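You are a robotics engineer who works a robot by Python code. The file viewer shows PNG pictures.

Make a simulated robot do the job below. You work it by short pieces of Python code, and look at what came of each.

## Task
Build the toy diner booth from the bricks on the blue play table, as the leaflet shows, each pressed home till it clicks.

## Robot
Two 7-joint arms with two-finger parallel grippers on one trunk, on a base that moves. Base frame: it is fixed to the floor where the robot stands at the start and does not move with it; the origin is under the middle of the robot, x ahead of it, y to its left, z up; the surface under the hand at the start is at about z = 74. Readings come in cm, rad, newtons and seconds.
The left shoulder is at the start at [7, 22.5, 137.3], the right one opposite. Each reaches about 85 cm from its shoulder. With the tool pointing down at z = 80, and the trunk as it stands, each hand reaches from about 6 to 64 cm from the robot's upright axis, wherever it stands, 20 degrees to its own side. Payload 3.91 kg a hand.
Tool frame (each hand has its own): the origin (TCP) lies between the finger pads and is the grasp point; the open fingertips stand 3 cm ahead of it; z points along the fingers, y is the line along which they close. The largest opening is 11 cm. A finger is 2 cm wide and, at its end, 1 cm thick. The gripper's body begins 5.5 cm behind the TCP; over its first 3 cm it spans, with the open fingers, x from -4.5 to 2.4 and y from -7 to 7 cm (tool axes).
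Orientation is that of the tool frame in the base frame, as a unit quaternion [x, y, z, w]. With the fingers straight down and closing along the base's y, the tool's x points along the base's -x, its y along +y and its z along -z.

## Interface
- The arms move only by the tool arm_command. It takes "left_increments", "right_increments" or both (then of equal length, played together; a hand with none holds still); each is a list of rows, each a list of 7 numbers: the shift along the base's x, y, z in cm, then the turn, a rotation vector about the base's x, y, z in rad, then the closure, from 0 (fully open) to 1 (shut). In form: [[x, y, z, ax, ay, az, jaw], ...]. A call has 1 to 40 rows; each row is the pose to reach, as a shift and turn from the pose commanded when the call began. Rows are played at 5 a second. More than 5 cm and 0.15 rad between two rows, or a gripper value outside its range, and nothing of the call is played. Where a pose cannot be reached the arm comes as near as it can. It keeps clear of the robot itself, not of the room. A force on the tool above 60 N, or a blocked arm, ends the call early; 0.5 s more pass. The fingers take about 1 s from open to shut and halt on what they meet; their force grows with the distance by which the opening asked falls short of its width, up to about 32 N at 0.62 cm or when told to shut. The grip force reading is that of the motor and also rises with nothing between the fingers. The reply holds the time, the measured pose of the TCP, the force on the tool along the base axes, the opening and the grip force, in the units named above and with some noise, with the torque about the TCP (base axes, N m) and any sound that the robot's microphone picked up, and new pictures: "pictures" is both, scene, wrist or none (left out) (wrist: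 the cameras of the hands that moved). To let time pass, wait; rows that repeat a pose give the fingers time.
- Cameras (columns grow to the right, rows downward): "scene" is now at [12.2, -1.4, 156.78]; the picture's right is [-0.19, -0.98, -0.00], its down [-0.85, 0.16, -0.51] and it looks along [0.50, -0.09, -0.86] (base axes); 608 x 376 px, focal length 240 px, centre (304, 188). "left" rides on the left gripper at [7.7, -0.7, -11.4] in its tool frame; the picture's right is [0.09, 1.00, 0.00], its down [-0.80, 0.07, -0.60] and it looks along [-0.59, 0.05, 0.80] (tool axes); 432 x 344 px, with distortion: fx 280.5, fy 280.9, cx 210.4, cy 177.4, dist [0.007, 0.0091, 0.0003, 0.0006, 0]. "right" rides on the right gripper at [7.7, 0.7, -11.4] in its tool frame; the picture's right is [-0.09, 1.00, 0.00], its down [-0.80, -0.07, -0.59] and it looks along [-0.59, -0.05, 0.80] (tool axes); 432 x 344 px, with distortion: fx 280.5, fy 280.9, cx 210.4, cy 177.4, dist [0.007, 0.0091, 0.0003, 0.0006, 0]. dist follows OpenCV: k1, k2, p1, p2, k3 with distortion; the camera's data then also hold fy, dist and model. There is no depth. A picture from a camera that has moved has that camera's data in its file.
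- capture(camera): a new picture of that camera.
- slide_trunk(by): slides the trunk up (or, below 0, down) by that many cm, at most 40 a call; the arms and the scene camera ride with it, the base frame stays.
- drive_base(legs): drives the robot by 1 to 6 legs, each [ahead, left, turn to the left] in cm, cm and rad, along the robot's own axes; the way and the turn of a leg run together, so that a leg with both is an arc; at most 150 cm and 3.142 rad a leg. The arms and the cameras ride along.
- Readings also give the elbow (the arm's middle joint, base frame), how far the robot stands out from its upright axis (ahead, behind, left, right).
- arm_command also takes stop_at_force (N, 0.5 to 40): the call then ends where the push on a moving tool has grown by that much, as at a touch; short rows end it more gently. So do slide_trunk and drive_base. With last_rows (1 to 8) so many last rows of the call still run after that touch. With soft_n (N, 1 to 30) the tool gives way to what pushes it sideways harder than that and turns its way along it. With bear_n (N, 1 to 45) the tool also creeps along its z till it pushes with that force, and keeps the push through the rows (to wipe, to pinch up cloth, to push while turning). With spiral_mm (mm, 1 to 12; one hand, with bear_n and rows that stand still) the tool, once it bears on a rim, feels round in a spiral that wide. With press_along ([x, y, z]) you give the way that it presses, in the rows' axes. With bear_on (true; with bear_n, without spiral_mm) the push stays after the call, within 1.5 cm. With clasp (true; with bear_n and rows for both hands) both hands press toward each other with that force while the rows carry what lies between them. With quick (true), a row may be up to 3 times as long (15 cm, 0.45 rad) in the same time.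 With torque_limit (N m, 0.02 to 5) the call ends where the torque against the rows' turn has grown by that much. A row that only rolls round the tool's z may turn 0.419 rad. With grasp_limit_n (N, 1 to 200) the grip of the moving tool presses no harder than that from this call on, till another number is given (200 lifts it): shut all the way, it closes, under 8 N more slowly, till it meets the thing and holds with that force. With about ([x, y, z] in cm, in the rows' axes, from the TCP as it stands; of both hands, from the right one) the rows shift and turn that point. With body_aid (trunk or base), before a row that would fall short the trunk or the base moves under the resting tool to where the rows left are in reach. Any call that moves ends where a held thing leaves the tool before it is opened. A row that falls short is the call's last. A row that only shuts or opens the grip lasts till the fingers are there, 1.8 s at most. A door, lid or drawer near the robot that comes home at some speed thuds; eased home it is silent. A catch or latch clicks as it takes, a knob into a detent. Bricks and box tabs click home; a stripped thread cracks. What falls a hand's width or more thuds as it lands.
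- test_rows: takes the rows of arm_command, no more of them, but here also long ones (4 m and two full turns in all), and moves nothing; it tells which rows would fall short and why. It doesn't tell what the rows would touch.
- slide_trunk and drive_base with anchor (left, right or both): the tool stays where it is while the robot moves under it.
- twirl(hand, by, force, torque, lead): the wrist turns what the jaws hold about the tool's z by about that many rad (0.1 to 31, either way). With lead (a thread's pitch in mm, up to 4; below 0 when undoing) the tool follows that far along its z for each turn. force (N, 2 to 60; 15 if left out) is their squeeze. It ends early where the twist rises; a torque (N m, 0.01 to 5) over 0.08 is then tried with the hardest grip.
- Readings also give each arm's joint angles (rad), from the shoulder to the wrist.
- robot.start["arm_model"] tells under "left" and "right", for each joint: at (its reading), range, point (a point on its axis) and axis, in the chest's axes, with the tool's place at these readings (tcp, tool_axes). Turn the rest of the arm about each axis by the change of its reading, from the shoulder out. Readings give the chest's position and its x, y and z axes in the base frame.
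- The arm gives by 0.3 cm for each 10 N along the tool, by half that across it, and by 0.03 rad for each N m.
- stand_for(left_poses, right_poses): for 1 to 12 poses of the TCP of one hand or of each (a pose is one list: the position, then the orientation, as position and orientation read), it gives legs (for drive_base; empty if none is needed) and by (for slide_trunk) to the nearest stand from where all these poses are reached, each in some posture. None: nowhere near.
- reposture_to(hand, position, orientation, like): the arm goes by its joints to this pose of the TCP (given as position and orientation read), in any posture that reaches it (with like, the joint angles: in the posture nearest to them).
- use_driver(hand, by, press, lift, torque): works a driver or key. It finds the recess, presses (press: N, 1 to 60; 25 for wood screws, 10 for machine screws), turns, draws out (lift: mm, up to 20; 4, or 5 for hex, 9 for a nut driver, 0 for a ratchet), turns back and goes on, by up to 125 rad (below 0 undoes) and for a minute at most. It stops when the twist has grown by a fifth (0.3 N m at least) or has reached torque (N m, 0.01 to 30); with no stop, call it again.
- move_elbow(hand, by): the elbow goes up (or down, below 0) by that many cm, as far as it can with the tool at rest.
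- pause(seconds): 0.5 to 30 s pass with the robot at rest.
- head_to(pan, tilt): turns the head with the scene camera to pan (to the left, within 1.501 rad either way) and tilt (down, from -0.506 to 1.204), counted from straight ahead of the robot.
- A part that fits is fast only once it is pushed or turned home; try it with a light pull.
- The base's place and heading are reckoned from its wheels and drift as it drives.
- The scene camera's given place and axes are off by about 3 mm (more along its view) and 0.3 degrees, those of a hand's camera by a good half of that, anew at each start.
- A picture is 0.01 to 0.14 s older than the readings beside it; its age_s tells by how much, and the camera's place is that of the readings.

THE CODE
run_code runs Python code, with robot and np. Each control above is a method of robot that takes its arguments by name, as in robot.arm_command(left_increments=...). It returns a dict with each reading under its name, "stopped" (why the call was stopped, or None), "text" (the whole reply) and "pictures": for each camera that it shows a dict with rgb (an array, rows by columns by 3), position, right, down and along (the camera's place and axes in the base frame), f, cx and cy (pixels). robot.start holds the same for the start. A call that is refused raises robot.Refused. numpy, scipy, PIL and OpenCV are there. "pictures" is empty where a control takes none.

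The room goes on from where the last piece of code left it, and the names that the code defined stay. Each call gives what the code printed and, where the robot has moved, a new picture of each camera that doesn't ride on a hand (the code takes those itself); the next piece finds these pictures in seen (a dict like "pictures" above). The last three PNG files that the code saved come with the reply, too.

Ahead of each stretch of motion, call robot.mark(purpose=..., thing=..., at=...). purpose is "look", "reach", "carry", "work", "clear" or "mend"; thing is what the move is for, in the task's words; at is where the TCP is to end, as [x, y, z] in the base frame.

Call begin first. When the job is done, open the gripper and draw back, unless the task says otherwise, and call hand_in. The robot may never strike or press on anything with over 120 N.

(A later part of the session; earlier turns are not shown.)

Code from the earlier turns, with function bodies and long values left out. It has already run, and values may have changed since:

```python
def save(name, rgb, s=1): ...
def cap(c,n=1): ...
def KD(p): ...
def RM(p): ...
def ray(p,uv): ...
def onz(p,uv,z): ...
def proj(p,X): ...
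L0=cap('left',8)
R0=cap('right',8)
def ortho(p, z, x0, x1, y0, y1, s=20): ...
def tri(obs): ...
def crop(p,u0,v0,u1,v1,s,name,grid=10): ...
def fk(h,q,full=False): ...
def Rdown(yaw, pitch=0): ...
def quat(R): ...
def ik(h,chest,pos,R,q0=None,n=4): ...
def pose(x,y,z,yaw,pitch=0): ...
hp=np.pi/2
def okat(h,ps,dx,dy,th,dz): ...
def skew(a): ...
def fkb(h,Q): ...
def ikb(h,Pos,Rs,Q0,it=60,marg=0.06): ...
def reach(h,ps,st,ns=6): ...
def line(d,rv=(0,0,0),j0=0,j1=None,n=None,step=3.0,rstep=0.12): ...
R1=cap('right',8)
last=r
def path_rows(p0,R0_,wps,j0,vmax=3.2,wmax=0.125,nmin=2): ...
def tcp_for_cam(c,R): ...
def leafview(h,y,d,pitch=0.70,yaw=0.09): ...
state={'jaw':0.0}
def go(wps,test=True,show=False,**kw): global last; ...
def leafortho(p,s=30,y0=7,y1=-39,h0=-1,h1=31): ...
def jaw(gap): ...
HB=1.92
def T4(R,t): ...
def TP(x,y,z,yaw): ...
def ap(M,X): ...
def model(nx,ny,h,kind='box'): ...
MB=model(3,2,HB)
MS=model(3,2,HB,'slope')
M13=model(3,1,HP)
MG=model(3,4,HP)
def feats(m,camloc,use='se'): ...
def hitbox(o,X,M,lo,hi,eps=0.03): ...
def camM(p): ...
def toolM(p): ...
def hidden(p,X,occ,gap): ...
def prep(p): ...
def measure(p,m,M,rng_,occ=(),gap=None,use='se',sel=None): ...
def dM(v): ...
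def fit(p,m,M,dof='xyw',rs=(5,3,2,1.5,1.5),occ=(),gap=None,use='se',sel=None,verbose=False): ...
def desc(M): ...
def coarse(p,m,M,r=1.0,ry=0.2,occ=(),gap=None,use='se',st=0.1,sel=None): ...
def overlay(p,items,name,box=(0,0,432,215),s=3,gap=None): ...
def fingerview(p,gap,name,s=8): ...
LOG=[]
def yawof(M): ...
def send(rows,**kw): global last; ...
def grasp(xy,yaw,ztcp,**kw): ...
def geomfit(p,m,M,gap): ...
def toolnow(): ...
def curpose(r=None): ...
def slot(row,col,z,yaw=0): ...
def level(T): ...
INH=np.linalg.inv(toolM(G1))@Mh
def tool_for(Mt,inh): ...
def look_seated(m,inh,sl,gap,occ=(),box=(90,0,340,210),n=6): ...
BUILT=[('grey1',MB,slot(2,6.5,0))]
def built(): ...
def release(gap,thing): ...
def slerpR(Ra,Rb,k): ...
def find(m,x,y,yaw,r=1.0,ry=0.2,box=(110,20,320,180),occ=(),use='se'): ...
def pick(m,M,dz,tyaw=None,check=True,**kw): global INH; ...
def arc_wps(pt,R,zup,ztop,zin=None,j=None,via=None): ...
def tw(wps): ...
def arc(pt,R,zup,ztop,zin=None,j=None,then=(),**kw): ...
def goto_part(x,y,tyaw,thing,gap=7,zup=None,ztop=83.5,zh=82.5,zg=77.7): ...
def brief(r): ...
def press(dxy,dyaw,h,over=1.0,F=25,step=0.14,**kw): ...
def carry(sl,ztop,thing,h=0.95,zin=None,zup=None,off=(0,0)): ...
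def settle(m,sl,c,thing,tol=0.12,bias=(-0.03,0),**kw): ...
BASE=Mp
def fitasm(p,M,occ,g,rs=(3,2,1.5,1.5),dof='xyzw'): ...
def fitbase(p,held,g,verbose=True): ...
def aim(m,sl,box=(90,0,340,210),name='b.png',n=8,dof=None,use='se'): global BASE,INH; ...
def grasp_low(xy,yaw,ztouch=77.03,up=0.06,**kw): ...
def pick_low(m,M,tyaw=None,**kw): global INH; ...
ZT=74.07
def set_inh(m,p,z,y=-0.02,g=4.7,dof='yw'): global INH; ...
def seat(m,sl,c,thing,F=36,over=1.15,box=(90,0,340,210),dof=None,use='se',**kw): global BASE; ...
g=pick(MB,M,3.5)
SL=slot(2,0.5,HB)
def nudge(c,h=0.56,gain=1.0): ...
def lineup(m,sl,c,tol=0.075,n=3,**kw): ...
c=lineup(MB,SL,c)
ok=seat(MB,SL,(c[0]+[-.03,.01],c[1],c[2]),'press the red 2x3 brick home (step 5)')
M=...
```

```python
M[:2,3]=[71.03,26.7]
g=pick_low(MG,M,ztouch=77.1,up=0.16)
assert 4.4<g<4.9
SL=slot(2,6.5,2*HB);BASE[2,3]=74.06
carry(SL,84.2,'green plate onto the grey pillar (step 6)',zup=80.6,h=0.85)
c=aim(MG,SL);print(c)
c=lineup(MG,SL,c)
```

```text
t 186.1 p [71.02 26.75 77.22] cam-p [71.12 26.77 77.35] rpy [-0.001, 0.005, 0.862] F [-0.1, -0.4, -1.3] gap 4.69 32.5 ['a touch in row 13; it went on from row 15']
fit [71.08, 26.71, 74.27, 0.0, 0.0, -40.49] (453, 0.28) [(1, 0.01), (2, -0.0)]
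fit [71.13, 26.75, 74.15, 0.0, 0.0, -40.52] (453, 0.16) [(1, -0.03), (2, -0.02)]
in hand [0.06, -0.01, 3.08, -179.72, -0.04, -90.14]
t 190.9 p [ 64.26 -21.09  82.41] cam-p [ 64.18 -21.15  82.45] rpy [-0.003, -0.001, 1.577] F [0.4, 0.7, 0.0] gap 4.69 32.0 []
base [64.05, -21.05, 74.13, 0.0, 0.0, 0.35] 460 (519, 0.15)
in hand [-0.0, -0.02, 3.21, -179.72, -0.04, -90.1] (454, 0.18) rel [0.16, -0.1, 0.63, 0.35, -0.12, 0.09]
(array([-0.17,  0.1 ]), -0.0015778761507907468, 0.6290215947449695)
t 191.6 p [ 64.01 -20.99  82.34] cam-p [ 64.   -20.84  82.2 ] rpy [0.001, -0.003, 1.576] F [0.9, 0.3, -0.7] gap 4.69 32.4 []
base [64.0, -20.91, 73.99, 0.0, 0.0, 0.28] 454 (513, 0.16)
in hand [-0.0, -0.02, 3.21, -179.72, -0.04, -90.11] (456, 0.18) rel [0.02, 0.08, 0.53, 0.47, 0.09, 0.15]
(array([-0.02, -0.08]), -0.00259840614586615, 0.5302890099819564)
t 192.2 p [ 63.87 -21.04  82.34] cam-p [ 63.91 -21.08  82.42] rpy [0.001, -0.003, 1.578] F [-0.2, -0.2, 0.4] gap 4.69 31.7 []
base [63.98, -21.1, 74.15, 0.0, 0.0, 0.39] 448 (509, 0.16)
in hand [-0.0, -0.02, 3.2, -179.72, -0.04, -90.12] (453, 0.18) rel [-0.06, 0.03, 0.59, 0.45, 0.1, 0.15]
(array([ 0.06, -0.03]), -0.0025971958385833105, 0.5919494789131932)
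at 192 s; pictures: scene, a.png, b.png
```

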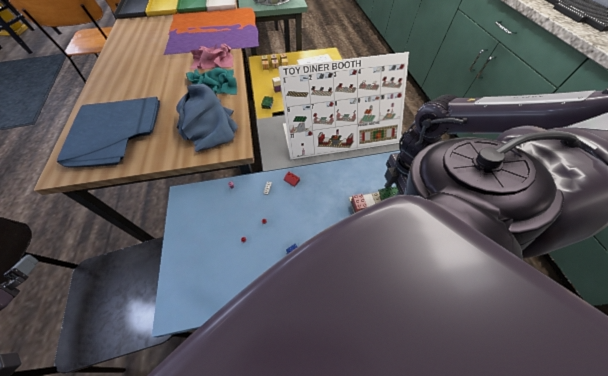

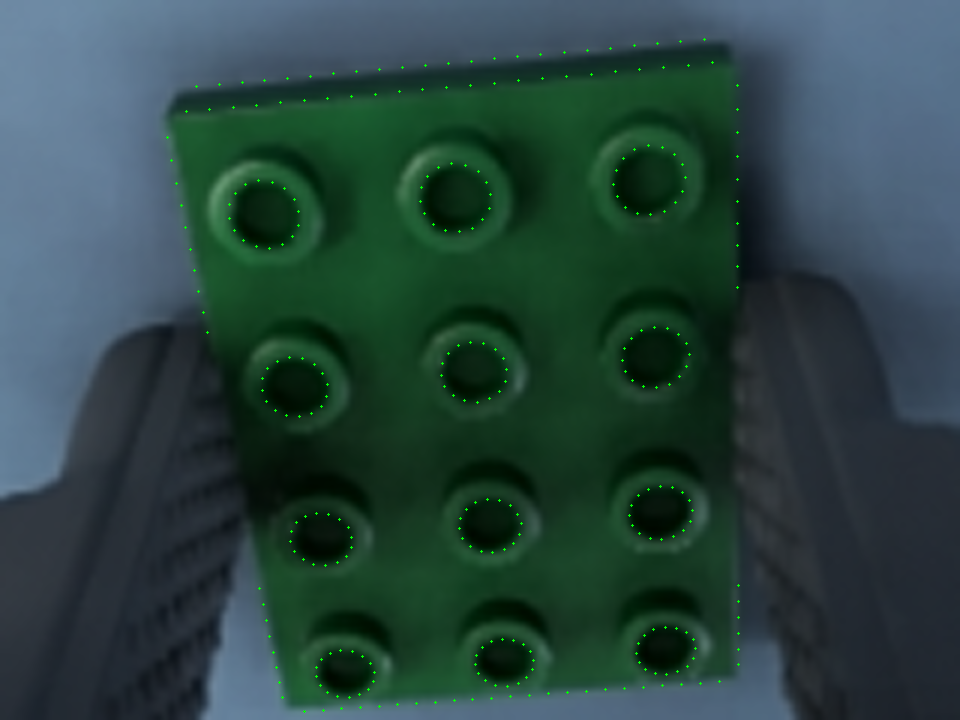

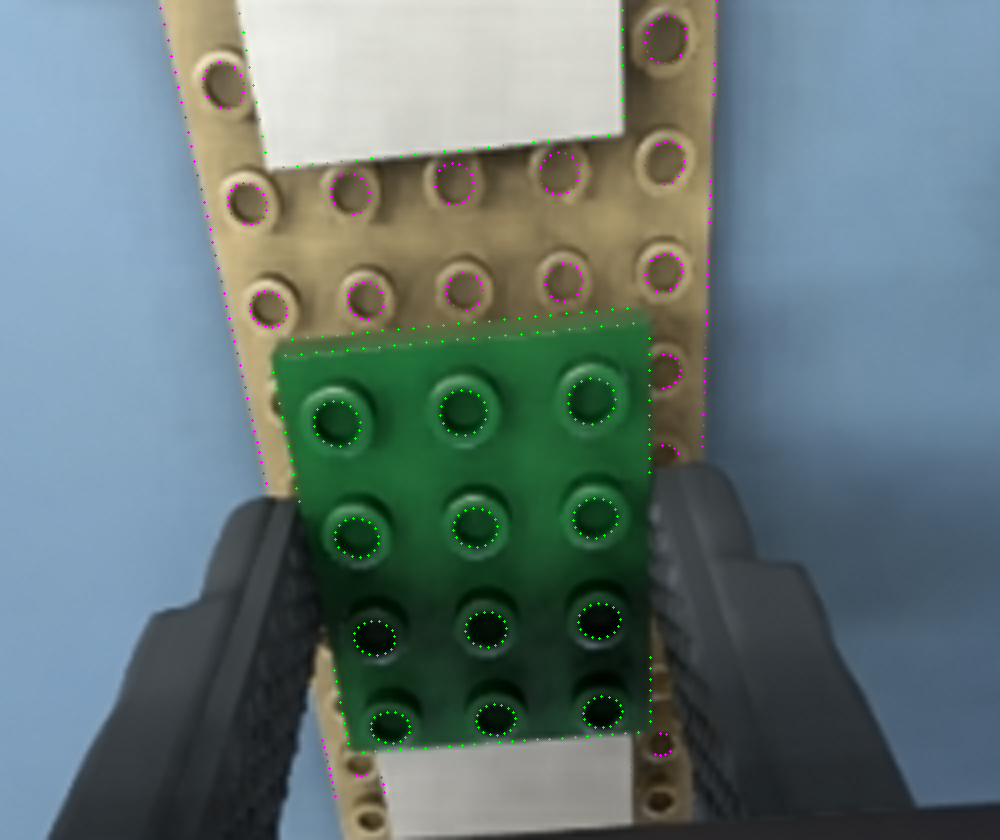

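```python
ok=seat(MG,SL,(c[0]+[-.03,.01],c[1],c[2]),'press the green plate home (step 6)',over=0.9)
MsB=fit(R1,MS,coarse(R1,MS,TP(78,7.3,74.0,np.radians(-128)),ry=.35,gap=11),'xyw',gap=11,verbose=True)
MsA=fit(L0,MS,coarse(L0,MS,TP(51.5,-3,74.07,np.radians(105)),ry=.3),'xyw',verbose=True)
overlay(R1,[(MS,MsB)],'a.png',(25,100,115,175),6,gap=11)
overlay(L0,[(MS,MsA)],'b.png',(10,20,110,95),6)
```

```text
t 195.6 p [ 63.9  -21.16  81.68] cam-p [ 63.95 -21.11  81.69] rpy [-0.003, 0.0, 1.578] F [0.4, -0.7, -0.4] gap 4.69 31.3 ['heard: click']
base [63.96, -21.12, 74.06, 0.0, 0.0, 0.38] 424 (492, 0.18)
CLICK in hand [-0.0, -0.02, 3.19, -179.72, -0.04, -90.07] rel [0.03, 0.02, -0.04, 0.27, -0.15, 0.11]
fit [78.43, 7.44, 74.0, 0.0, 0.0, -136.95] (88, 0.14) [(1, 0.31), (2, -0.3)]
fit [51.62, -2.91, 74.07, 0.0, 0.0, 104.47] (218, 0.21) [(1, 0.15), (2, 0.06)]
at 196 s; pictures: scene, a.png, b.png
```

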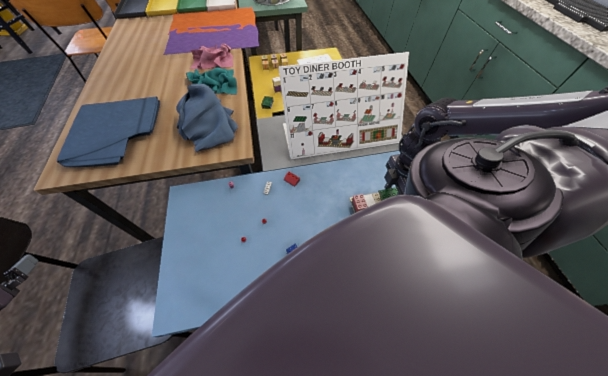

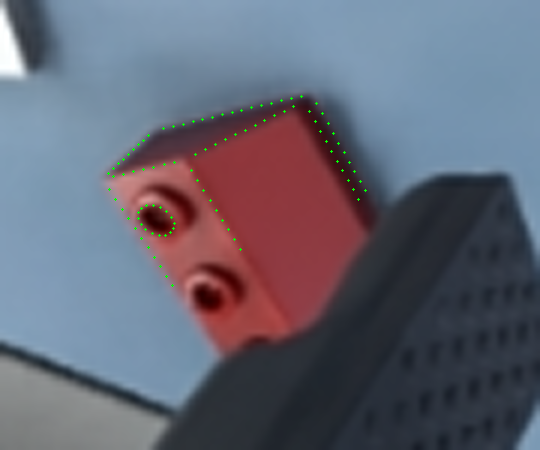

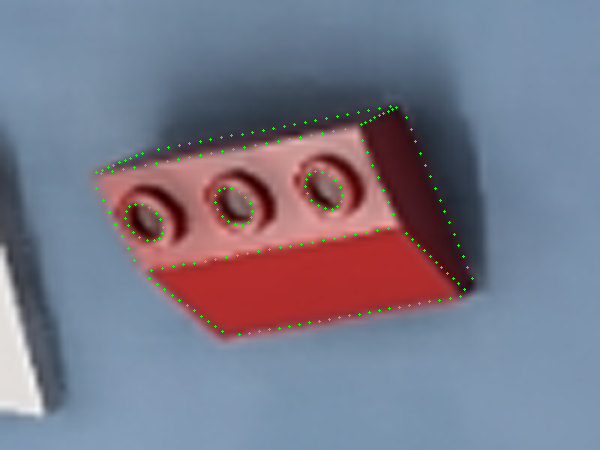

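```python
BUILT.append(('green',MG,SL))
release(6.6,'green plate, clicked home')
goto_part(78.43,7.44,np.radians(133),'red slope brick (step 7)',zup=83.8,ztop=84.3,zg=77.45)
M=find(MS,78.43,7.44,np.radians(-137))
```

```text
t 196.3 p [ 63.93 -21.14  81.68] cam-p [ 63.91 -21.16  81.75] rpy [-0.001, -0.004, 1.573] F [-0.3, 0.0, 1.2] gap 6.57 0.1 []
t 199.4 p [78.53  7.65 82.41] cam-p [78.44  7.65 82.61] rpy [0.002, -0.003, 2.323] F [-0.4, 0.2, 0.3] gap 6.99 0.0 []
[1.442, 1.082, -1.857, 1.606, -1.173, -0.075, 0.375]
fit [78.45, 7.38, 74.07, 0.0, 0.0, -136.43] (215, 0.23) [(1, -0.06), (2, -0.11)]
fit [78.47, 7.36, 74.17, 0.0, 0.0, -136.38] (215, 0.24) [(1, -0.03), (2, 0.02)]
at 199 s; pictures: scene, a.png
```

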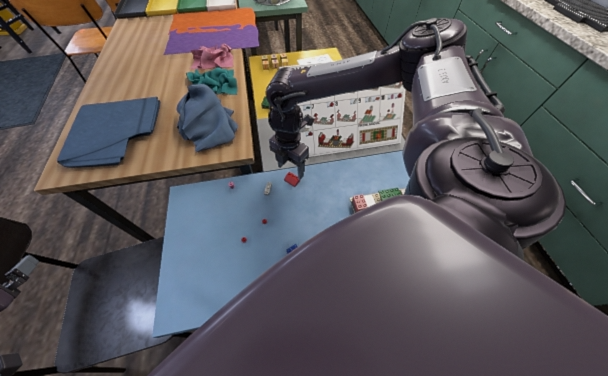

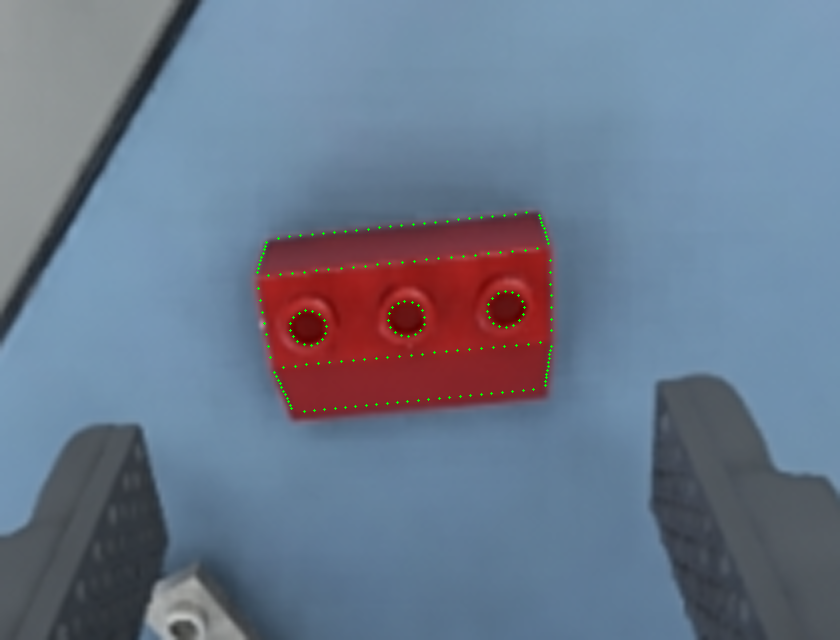

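```python
LIP=0.64
M=fit(LOG[-1][0],MS,M,'xyzw',rs=(2,1.5,1.5),gap=7,verbose=True);M[2,3]=ZT
g=pick(MS,M,3.35,tyaw=yawof(M)-hp)
assert 4.4<g<4.9
SL=slot(2,12.5,2*HB,np.pi);BASE[2,3]=74.06
carry(SL,84.6,'red slope onto the right backrest (step 7)',zup=80.6,h=0.9)
c=aim(MS,SL);print(c)
c=lineup(MS,SL,c,tol=0.085)
```

```text
fit [78.47, 7.36, 74.17, 0.0, 0.0, -136.43] (237, 0.2) [(1, -0.05), (2, -0.08)]
t 202.6 p [78.52  7.28 77.06] cam-p [78.51  7.29 77.13] rpy [0.002, -0.001, 2.33] F [0.2, -0.1, 0.3] gap 4.69 32.1 []
fit [78.5, 7.34, 74.07, 0.0, 0.0, -136.63] (196, 0.39) [(1, -0.02), (2, -0.1)]
in hand [-0.04, -0.02, 3.06, -179.93, -0.11, 90.11]
t 206.5 p [ 63.92 -30.83  82.7 ] cam-p [ 64.04 -30.8   82.66] rpy [-0.003, 0.0, 1.576] F [-0.5, 0.7, 0.3] gap 4.69 31.9 []
base [63.9, -21.11, 73.99, 0.0, 0.0, -0.29] 286 (374, 0.21)
in hand [-0.03, -0.03, 3.11, -179.93, -0.11, 90.34] (199, 0.26) rel [-0.23, 0.06, 1.08, 0.1, 0.27, 0.27]
(array([-0.23,  0.06]), -0.004750425417950677, 1.077140293287158)
t 207.1 p [ 63.68 -30.75  82.04] cam-p [ 63.71 -30.74  82.1 ] rpy [-0.003, 0.001, 1.578] F [0.3, 0.5, -0.5] gap 4.69 32.5 []
base [63.86, -21.06, 74.03, 0.0, 0.0, -0.18] 307 (385, 0.2)
in hand [-0.04, -0.03, 3.12, -179.93, -0.11, 90.3] (202, 0.26) rel [0.08, 0.04, 0.47, 0.13, 0.3, 0.31]
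(array([0.08, 0.04]), -0.005352016280991023, 0.4704625493736643)
at 207 s; pictures: scene, b.png
```

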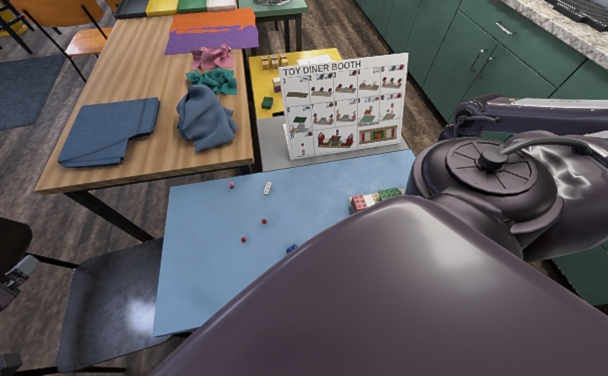

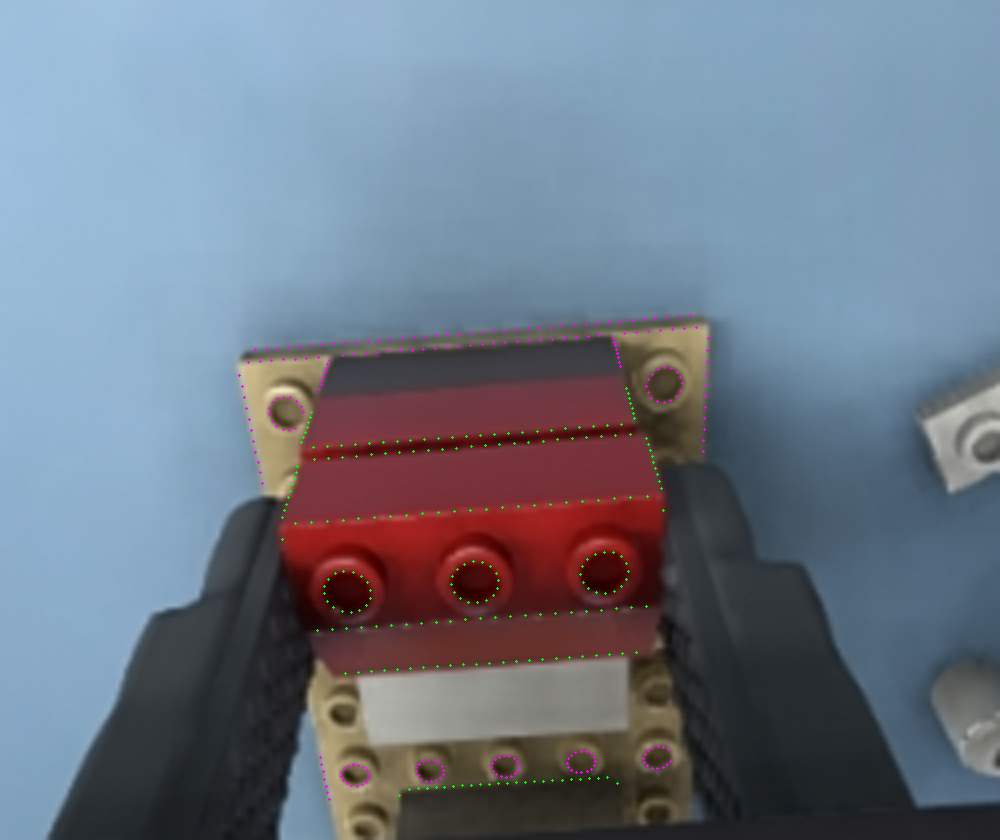

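```python
ok=seat(MS,SL,(c[0]+[-.03,.01],c[1],c[2]),'press the red slope home (step 7)',over=0.9)
if ok:
    BUILT.append(('slopeR',MS,SL))
    release(6.6,'red slope, clicked home')
    goto_part(51.85,-2.65,np.radians(195),'second red slope brick (step 7)',zup=84.9,ztop=85.3,zg=77.45)
    M=find(MS,51.85,-2.65,np.radians(105))
```

```text
t 210.4 p [ 63.67 -30.66  81.63] cam-p [ 63.79 -30.72  81.64] rpy [-0.002, 0.002, 1.568] F [1.4, -0.4, -0.1] gap 4.69 31.7 ['heard: click']
base [63.86, -21.09, 74.09, 0.0, 0.0, -0.37] 262 (321, 0.21)
CLICK in hand [0.0, -0.02, 3.06, -179.93, -0.11, 90.2] rel [-0.03, 0.04, 0.01, 0.19, 0.23, 0.01]
t 210.9 p [ 63.65 -30.61  81.67] cam-p [ 63.77 -30.7   81.59] rpy [-0.002, 0.0, 1.568] F [0.1, 0.0, -0.5] gap 6.58 0.2 []
bulge 6
t 215.5 p [52.87 -4.53 84.58] cam-p [52.85 -4.54 84.7 ] rpy [0.001, 0.001, -2.953] F [0.0, 0.1, -0.4] gap 6.96 0.0 ['right hand out of reach, approached as far as the arm can: row 18 (row 18: joint 3, 4 at i']
[1.984, 2.018, -2.571, 2.51, -1.325, -0.606, -0.648]
fit [51.97, -2.66, 74.07, 0.0, 0.0, 104.92] (243, 0.19) [(1, 0.07), (2, -0.03)]
fit [51.96, -2.66, 74.04, 0.0, 0.0, 104.91] (243, 0.17) [(1, 0.07), (2, -0.02)]
at 216 s; pictures: scene, a.png
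```

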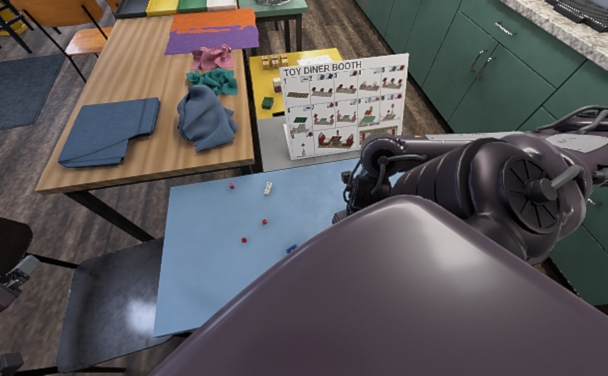

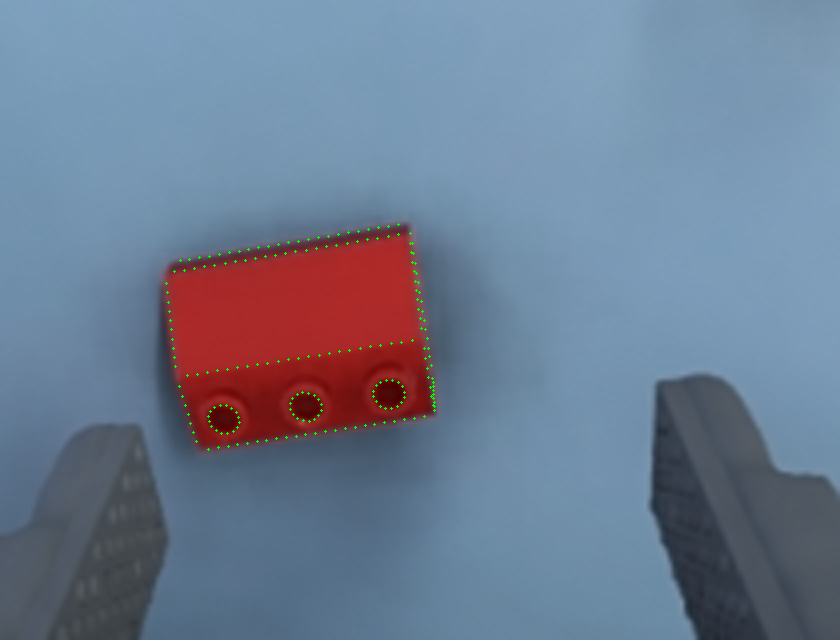

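```python
print([l for l in last['text'].split('\n') if 'reach' in l])
R=Rdown(yawof(M)+hp);p0,Rc=curpose()
w=[((52.2,-3.1,82.3),R,None),((51.96,-2.66,80.6),R,None)]
tx=tw(w+[((51.96,-2.66,77.45),R,None)]);print(tx)
if tx.startswith('every'):
    go(w,vmax=1.6);print(last['right_joint angles'])
    M=find(MS,51.96,-2.66,yawof(M),r=.4,ry=.05)
```

```text
['right hand out of reach, approached as far as the arm can: row 18 (row 18: joint 3, 4 at its end (1 is at the shoulder); short by 0.7 cm and 0.017 rad)']
every row is in reach
t 216.9 p [51.95 -2.42 80.44] cam-p [51.99 -2.49 80.42] rpy [-0.003, -0.002, -2.881] F [-0.3, -0.4, 0.4] gap 6.96 0.0 []
[1.679, 1.583, -2.581, 2.421, -0.871, -0.63, -0.623]
fit [52.03, -2.55, 74.07, 0.0, 0.0, 105.27] (207, 0.28) [(1, 0.22), (2, -0.05)]
fit [51.96, -2.57, 73.91, 0.0, 0.0, 105.1] (211, 0.22) [(1, 0.08), (2, -0.12)]
at 217 s; pictures: scene, a.png
```

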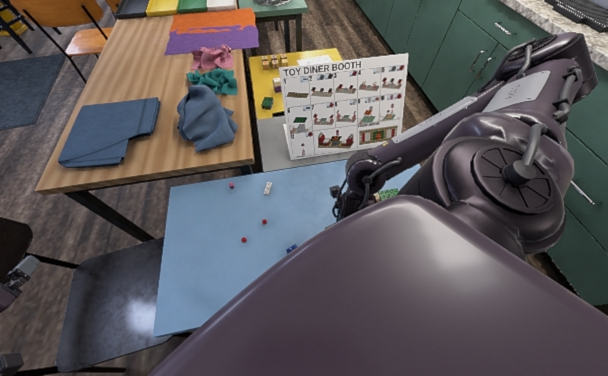

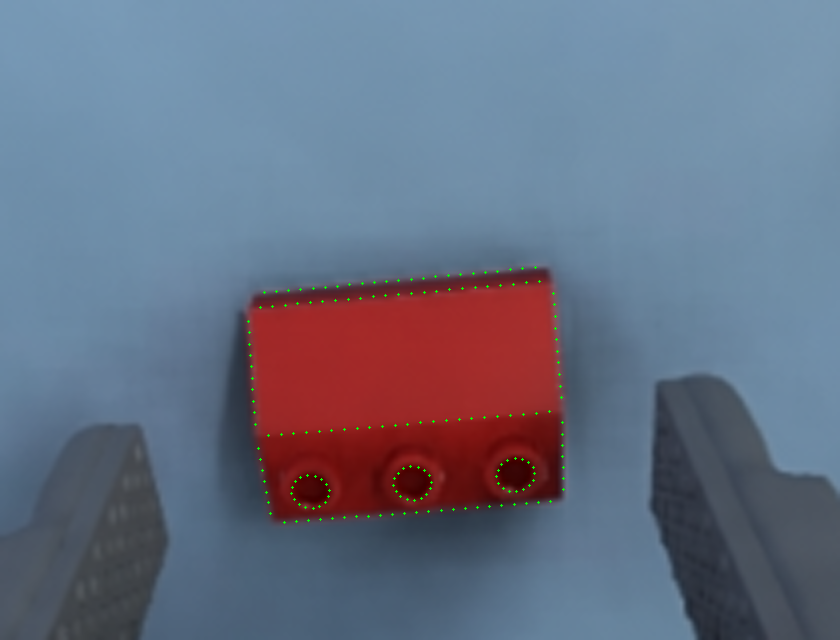

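```python
M[:2,3]=[51.97,-2.57]
g=pick(MS,M,3.25)
assert 4.4<g<4.9
SL=slot(2,0.5,2*HB,0);BASE[2,3]=74.06
Tt=tool_for(BASE@SL,INH);pt=Tt[:3,3];R=Tt[:3,:3];p0,Rc=curpose()
def mid(k,z): return (np.r_[p0[:2]+(pt[:2]-p0[:2])*k,z],slerpR(Rc,R,min(1,k*1.05)),None)
robot.mark(purpose='carry',thing='red slope onto the left backrest (step 7)',at=pt.tolist())
r=go([(p0+[.1,0,1.8],Rc,None),mid(.2,81.6),mid(.5,83.7),mid(.9,84.0),(pt+[0,0,.9],R,None)])
assert r
c=aim(MS,SL);print(c)
c=lineup(MS,SL,c,tol=0.085)
```

```text
t 219.6 p [51.97 -2.57 77.31] cam-p [51.94 -2.52 77.45] rpy [-0.003, -0.001, -2.873] F [1.0, 0.3, 0.4] gap 4.68 31.7 []
fit [51.93, -2.5, 74.07, 0.0, 0.0, 105.22] (164, 0.2) [(1, 0.04), (2, -0.31)]
in hand [-0.01, -0.01, 3.38, 179.96, -0.15, -89.84]
t 224.1 p [ 63.95 -11.71  82.69] cam-p [ 64.09 -11.63  82.72] rpy [-0.001, 0.004, 1.565] F [0.0, -0.3, -0.4] gap 4.68 31.6 []
base [63.85, -21.04, 74.08, 0.0, 0.0, -0.42] 460 (532, 0.16)
in hand [-0.01, -0.03, 3.37, 179.96, -0.15, -89.87] (166, 0.19) rel [0.2, -0.2, 0.79, -0.25, 0.1, -0.03]
(array([-0.2,  0.2]), 0.0005766125566171176, 0.7904795922227237)
t 224.8 p [ 63.86 -11.4   82.46] cam-p [ 63.94 -11.44  82.47] rpy [-0.001, 0.005, 1.565] F [0.4, 0.0, -0.2] gap 4.68 31.7 []
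base [63.88, -20.97, 74.07, 0.0, 0.0, -0.36] 428 (527, 0.19)
in hand [0.0, -0.02, 3.36, 179.96, -0.15, -89.87] (166, 0.2) rel [0.02, -0.09, 0.57, -0.33, 0.08, -0.09]
(array([-0.02,  0.09]), 0.0016071061420857014, 0.5666238757452788)
t 225.7 p [ 63.72 -11.31  82.32] cam-p [ 63.79 -11.31  82.38] rpy [-0.001, 0.003, 1.566] F [0.1, -0.4, 0.3] gap 4.68 31.8 []
base [63.83, -20.9, 73.98, 0.0, 0.0, -0.25] 415 (529, 0.19)
in hand [0.01, -0.02, 3.35, 179.96, -0.15, -89.83] (167, 0.21) rel [-0.05, -0.03, 0.57, -0.22, 0.1, -0.18]
(array([0.05, 0.03]), 0.0031469111142650164, 0.5704185241761763)
at 226 s; pictures: scene, b.png
```

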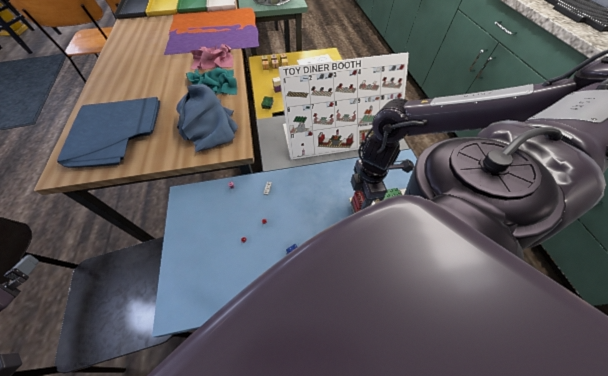

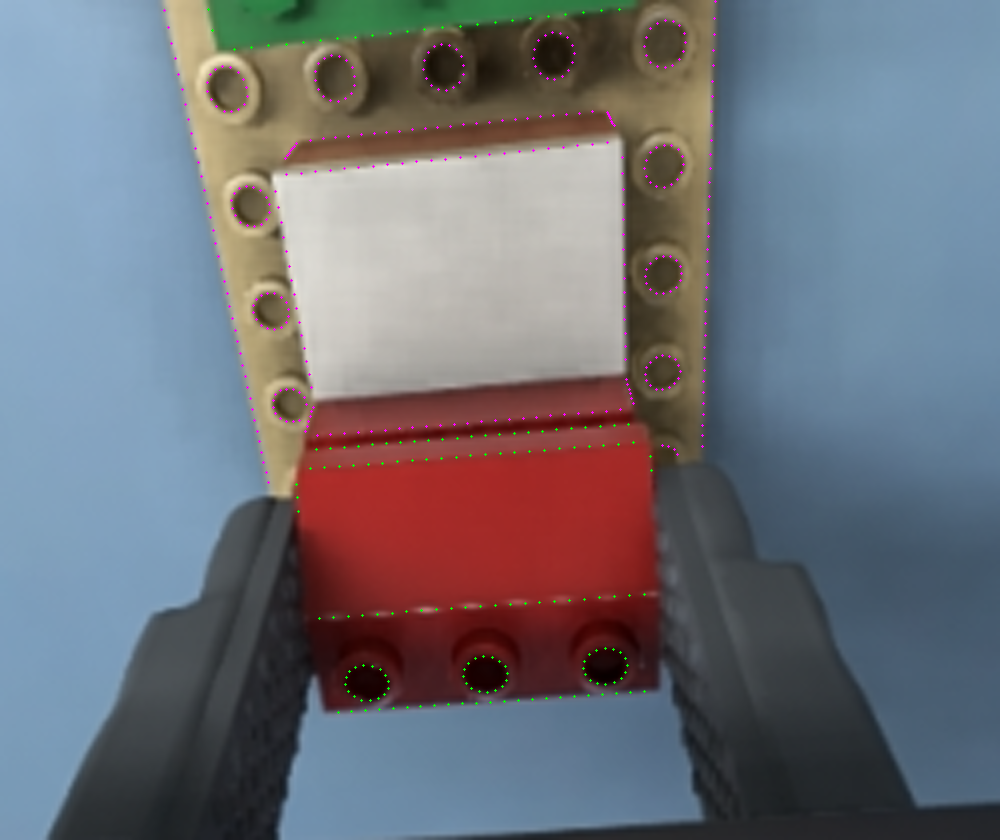

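```python
ok=seat(MS,SL,(c[0]+[-.03,.01],c[1],c[2]),'press the red slope home (step 7)',over=0.9)
if ok:
    BUILT.append(('slopeL',MS,SL))
    release(6.6,'red slope, clicked home')
    goto_part(76.65,15.85,np.radians(68),'white 1x3 plate (step 8)',zup=84.8,ztop=85.0,zh=81.0,zg=77.15)
    M=find(M13,76.65,15.85,np.radians(-22),r=.6,ry=.1)
```

```text
t 228.9 p [ 63.91 -11.31  81.84] cam-p [ 63.83 -11.22  81.84] rpy [0.0, 0.006, 1.574] F [-1.9, 0.0, 0.7] gap 4.68 32.0 ['heard: click']
base [63.82, -20.89, 74.04, 0.0, 0.0, 0.0] 408 (501, 0.16)
CLICK in hand [-0.01, -0.02, 3.38, 179.96, -0.15, -89.81] rel [0.04, 0.06, -0.06, -0.39, 0.17, -0.01]
t 229.8 p [ 63.79 -11.21  81.88] cam-p [ 63.8  -11.25  81.89] rpy [0.002, 0.005, 1.574] F [0.5, -0.3, 0.3] gap 6.59 0.1 []
t 232.8 p [76.59 16.01 80.96] cam-p [76.71 15.97 81.02] rpy [0.002, -0.005, 1.187] F [-0.1, -0.4, 0.6] gap 7.0 0.1 []
[1.471, 0.836, -1.934, 1.529, -1.124, -0.051, 1.684]
fit [76.76, 15.74, 74.07, 0.0, 0.0, -21.92] (169, 0.15) [(1, 0.01), (2, -0.02)]
fit [76.75, 15.71, 74.13, 0.0, 0.0, -21.92] (169, 0.14) [(1, 0.04), (2, 0.02)]
at 233 s; pictures: scene, a.png
```

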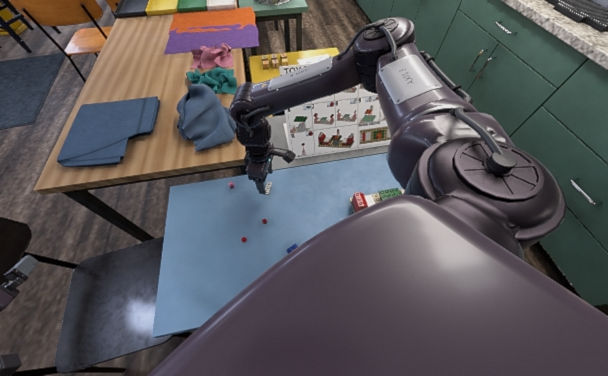

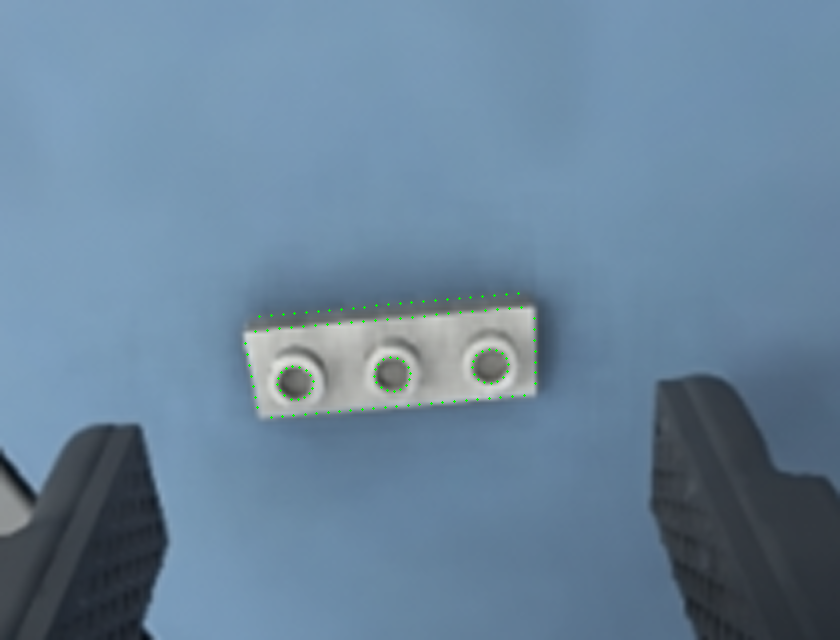

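```python
g=pick_low(M13,M,ztouch=77.1,up=0.14)
assert 4.4<g<4.9
SL=slot(2,0,3*HB,0);BASE[2,3]=74.06
carry(SL,85.8,'white 1x3 plate onto the left slope (step 8)',zup=80.6,h=0.95)
c=aim(M13,SL);print(c)
c=lineup(M13,SL,c,tol=0.085)
```

```text
t 237.7 p [76.69 15.75 77.3 ] cam-p [76.79 15.65 77.17] rpy [-0.003, 0.005, 1.187] F [-0.6, 0.4, -0.6] gap 4.71 32.2 ['a touch in row 11; it went on from row 14']
fit [76.8, 15.63, 74.09, 0.0, 0.0, -21.93] (152, 0.24) [(1, -0.09), (2, -0.03)]
fit [76.83, 15.68, 73.99, 0.0, 0.0, -21.81] (153, 0.23) [(1, -0.11), (2, -0.04)]
in hand [-0.0, -0.01, 3.08, -179.72, -0.19, -90.08]
t 241.0 p [ 63.77 -10.34  84.53] cam-p [ 63.8  -10.53  84.47] rpy [0.002, -0.003, 1.565] F [-0.2, 0.7, -1.1] gap 4.71 32.1 []
base [63.81, -21.02, 74.07, 0.0, 0.0, -0.13] 352 (434, 0.19)
in hand [-0.07, -0.02, 3.22, -179.72, -0.19, -90.13] (154, 0.18) rel [-0.03, 0.17, 0.78, 0.45, 0.32, -0.07]
(array([ 0.03, -0.17]), 0.0011983062442495473, 0.7800374309293971)
t 241.8 p [ 63.7  -10.6   84.37] cam-p [ 63.8  -10.62  84.36] rpy [0.001, -0.004, 1.565] F [0.3, 0.5, 0.4] gap 4.71 31.7 []
base [63.79, -20.9, 74.14, 0.0, 0.0, -0.04] 358 (442, 0.17)
in hand [-0.07, -0.02, 3.22, -179.72, -0.19, -90.17] (154, 0.18) rel [0.02, -0.04, 0.61, 0.52, 0.23, -0.14]
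(array([-0.02,  0.04]), 0.0024180142453076314, 0.6081664968107674)
at 242 s; pictures: scene, a.png, b.png
```

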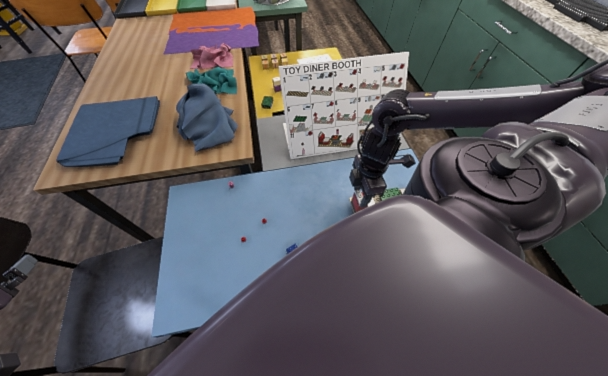

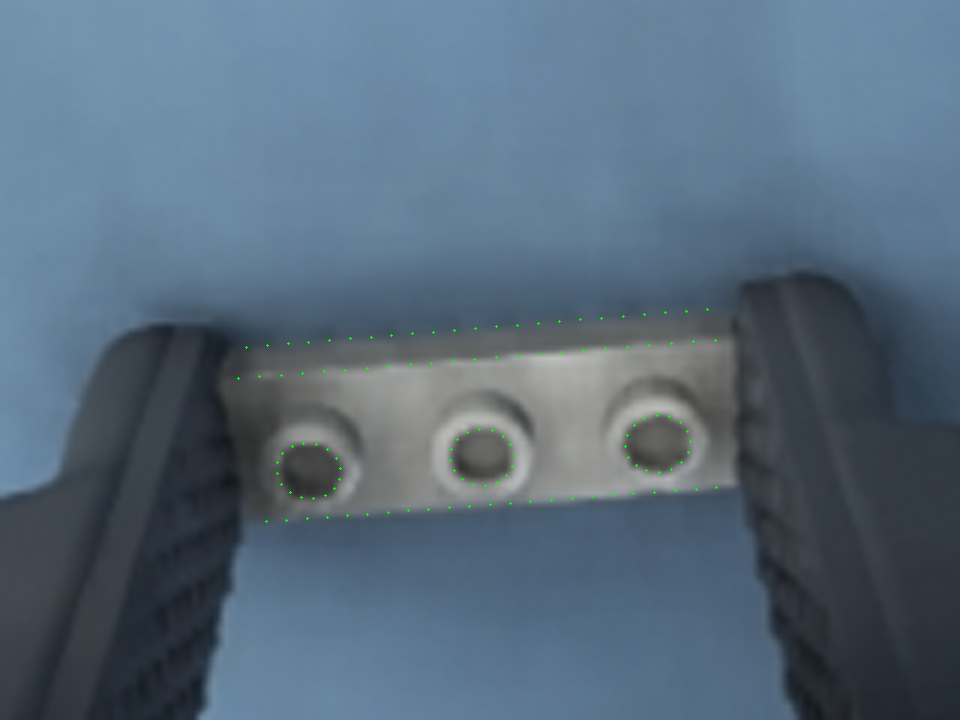

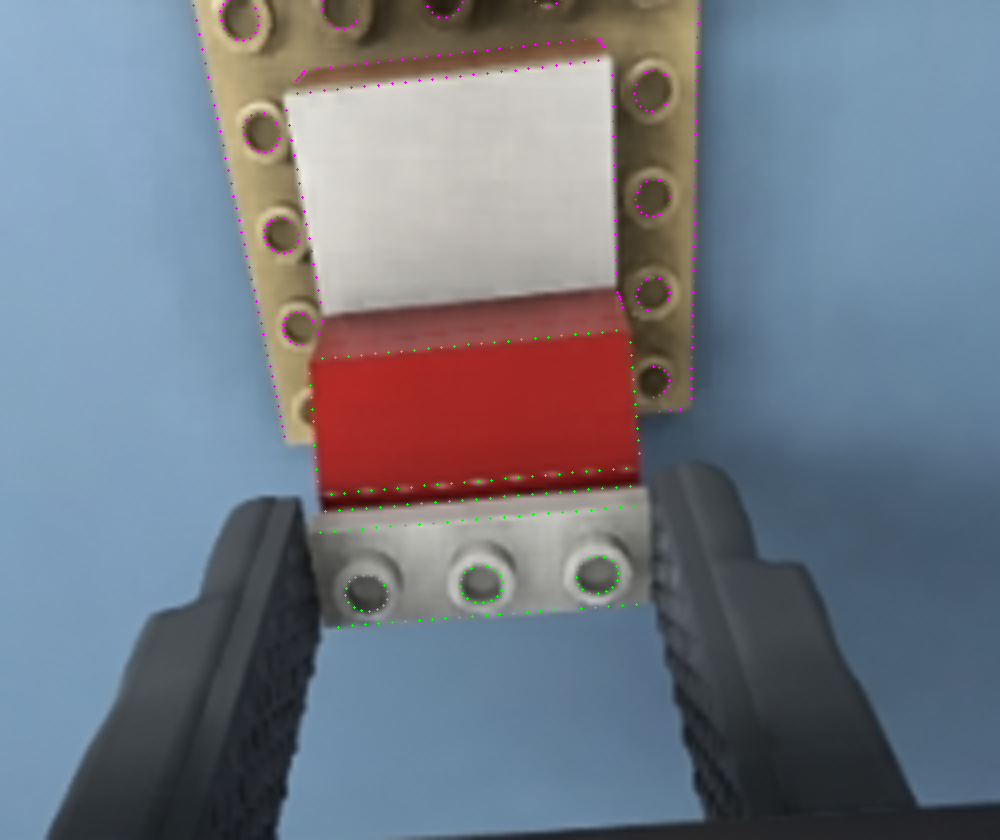

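```python
ok=seat(M13,SL,(c[0]+[-.02,0],c[1],c[2]),'press the white 1x3 plate home (step 8)',over=0.6,F=28)
if ok:
    BUILT.append(('capL',M13,SL))
    Ml=fit(R0,M13,coarse(R0,M13,TP(52.9,-30.6,74.07,np.radians(30)),ry=.3,use='e'),'xyw',use='e',verbose=True)
    release(6.6,'white 1x3 plate, clicked home')
    goto_part(Ml[0,3]+.65,Ml[1,3]+.15,yawof(Ml)+hp,'second white 1x3 plate (step 8)',zup=85.5,ztop=86.0,zh=81.0,zg=77.15)
    M=find(M13,Ml[0,3]+.65,Ml[1,3]+.15,yawof(Ml),r=.7,ry=.1)
```

```text
t 244.8 p [ 63.85 -10.68  83.61] cam-p [ 63.9  -10.67  83.63] rpy [-0.001, -0.003, 1.575] F [-0.4, 0.1, -0.4] gap 4.71 32.3 ['heard: click']
base [63.87, -21.05, 74.09, 0.0, 0.0, -0.01] 339 (415, 0.17)
CLICK in hand [-0.03, -0.02, 3.16, -179.72, -0.19, -90.03] rel [0.05, 0.02, -0.03, 0.47, 0.15, 0.29]
fit [52.75, -30.78, 74.07, 0.0, 0.0, 25.1] (70, 0.14) []
t 245.6 p [ 63.74 -10.6   83.52] cam-p [ 63.79 -10.78  83.59] rpy [0.001, -0.004, 1.573] F [-0.4, -0.2, -0.3] gap 6.62 0.0 []
t 248.2 p [ 53.33 -30.63  80.97] cam-p [ 53.41 -30.6   80.95] rpy [0.002, -0.005, 2.011] F [0.6, -0.5, -0.2] gap 6.93 0.1 []
[1.059, 2.337, -2.124, 2.033, -0.593, -0.031, -0.262]
fit [53.69, -30.6, 74.07, 0.0, 0.0, 25.99] (169, 0.17) [(1, -0.01), (2, 0.12)]
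fit [53.7, -30.61, 74.08, 0.0, 0.0, 25.99] (169, 0.17) [(1, -0.0), (2, 0.13)]
at 248 s; pictures: scene, a.png
```

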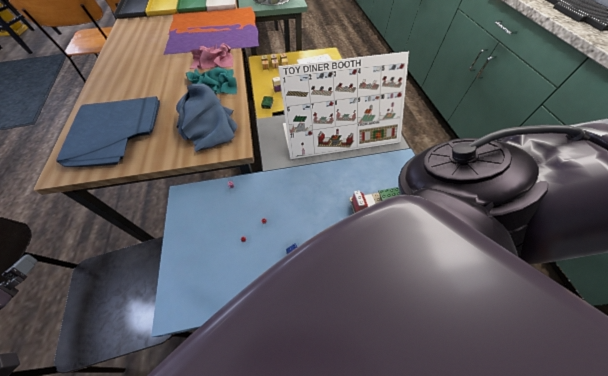

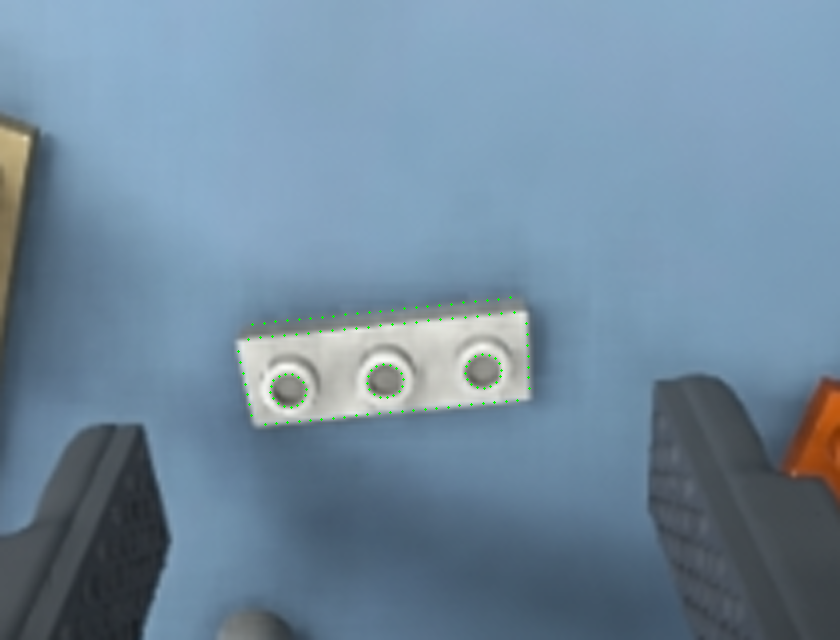

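```python
P13=LOG[-1][0]
g=pick_low(M13,M,ztouch=77.1,up=0.14)
assert 4.4<g<4.9
SL=slot(2,13,3*HB,0);BASE[2,3]=74.06
carry(SL,85.8,'white 1x3 plate onto the right slope (step 8)',zup=83.8,h=0.95)
c=aim(M13,SL);print(c)
c=lineup(M13,SL,c,tol=0.085)
```

```text
t 253.2 p [ 53.53 -30.45  77.17] cam-p [ 53.6  -30.5   77.24] rpy [-0.001, 0.008, 2.018] F [0.4, -0.8, 2.6] gap 4.69 32.0 ['a touch in row 12; it went on from row 14']
fit [53.68, -30.61, 74.16, 0.0, 0.0, 25.63] (154, 0.24) [(1, -0.01), (2, 0.04)]
fit [53.66, -30.57, 74.07, 0.0, 0.0, 25.64] (153, 0.2) [(1, 0.01), (2, -0.02)]
in hand [0.11, -0.02, 3.08, -179.52, -0.06, -89.99]
t 255.4 p [ 63.93 -31.48  84.47] cam-p [ 63.95 -31.37  84.43] rpy [-0.001, 0.003, 1.577] F [0.4, 0.0, -0.4] gap 4.69 32.0 []
base [63.74, -21.03, 73.92, 0.0, 0.0, 0.07] 442 (539, 0.2)
in hand [0.07, -0.01, 3.16, -179.52, -0.06, -90.16] (154, 0.16) rel [0.21, -0.02, 0.95, 0.33, 0.01, 0.46]
(array([-0.21,  0.02]), -0.008070025098749767, 0.9451228263695839)
t 256.0 p [ 63.81 -31.38  84.07] cam-p [ 63.82 -31.39  84.13] rpy [-0.004, -0.007, 1.568] F [0.5, 0.1, 0.1] gap 4.69 31.9 []
base [63.8, -21.05, 74.05, 0.0, 0.0, -0.05] 409 (518, 0.23)
in hand [0.06, -0.01, 3.17, -179.52, -0.06, -90.06] (146, 0.15) rel [0.06, 0.02, 0.5, 0.88, -0.14, -0.07]
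(array([-0.06, -0.02]), 0.0011419097701788061, 0.5022912841404832)
at 256 s; pictures: scene, a.png, b.png
```

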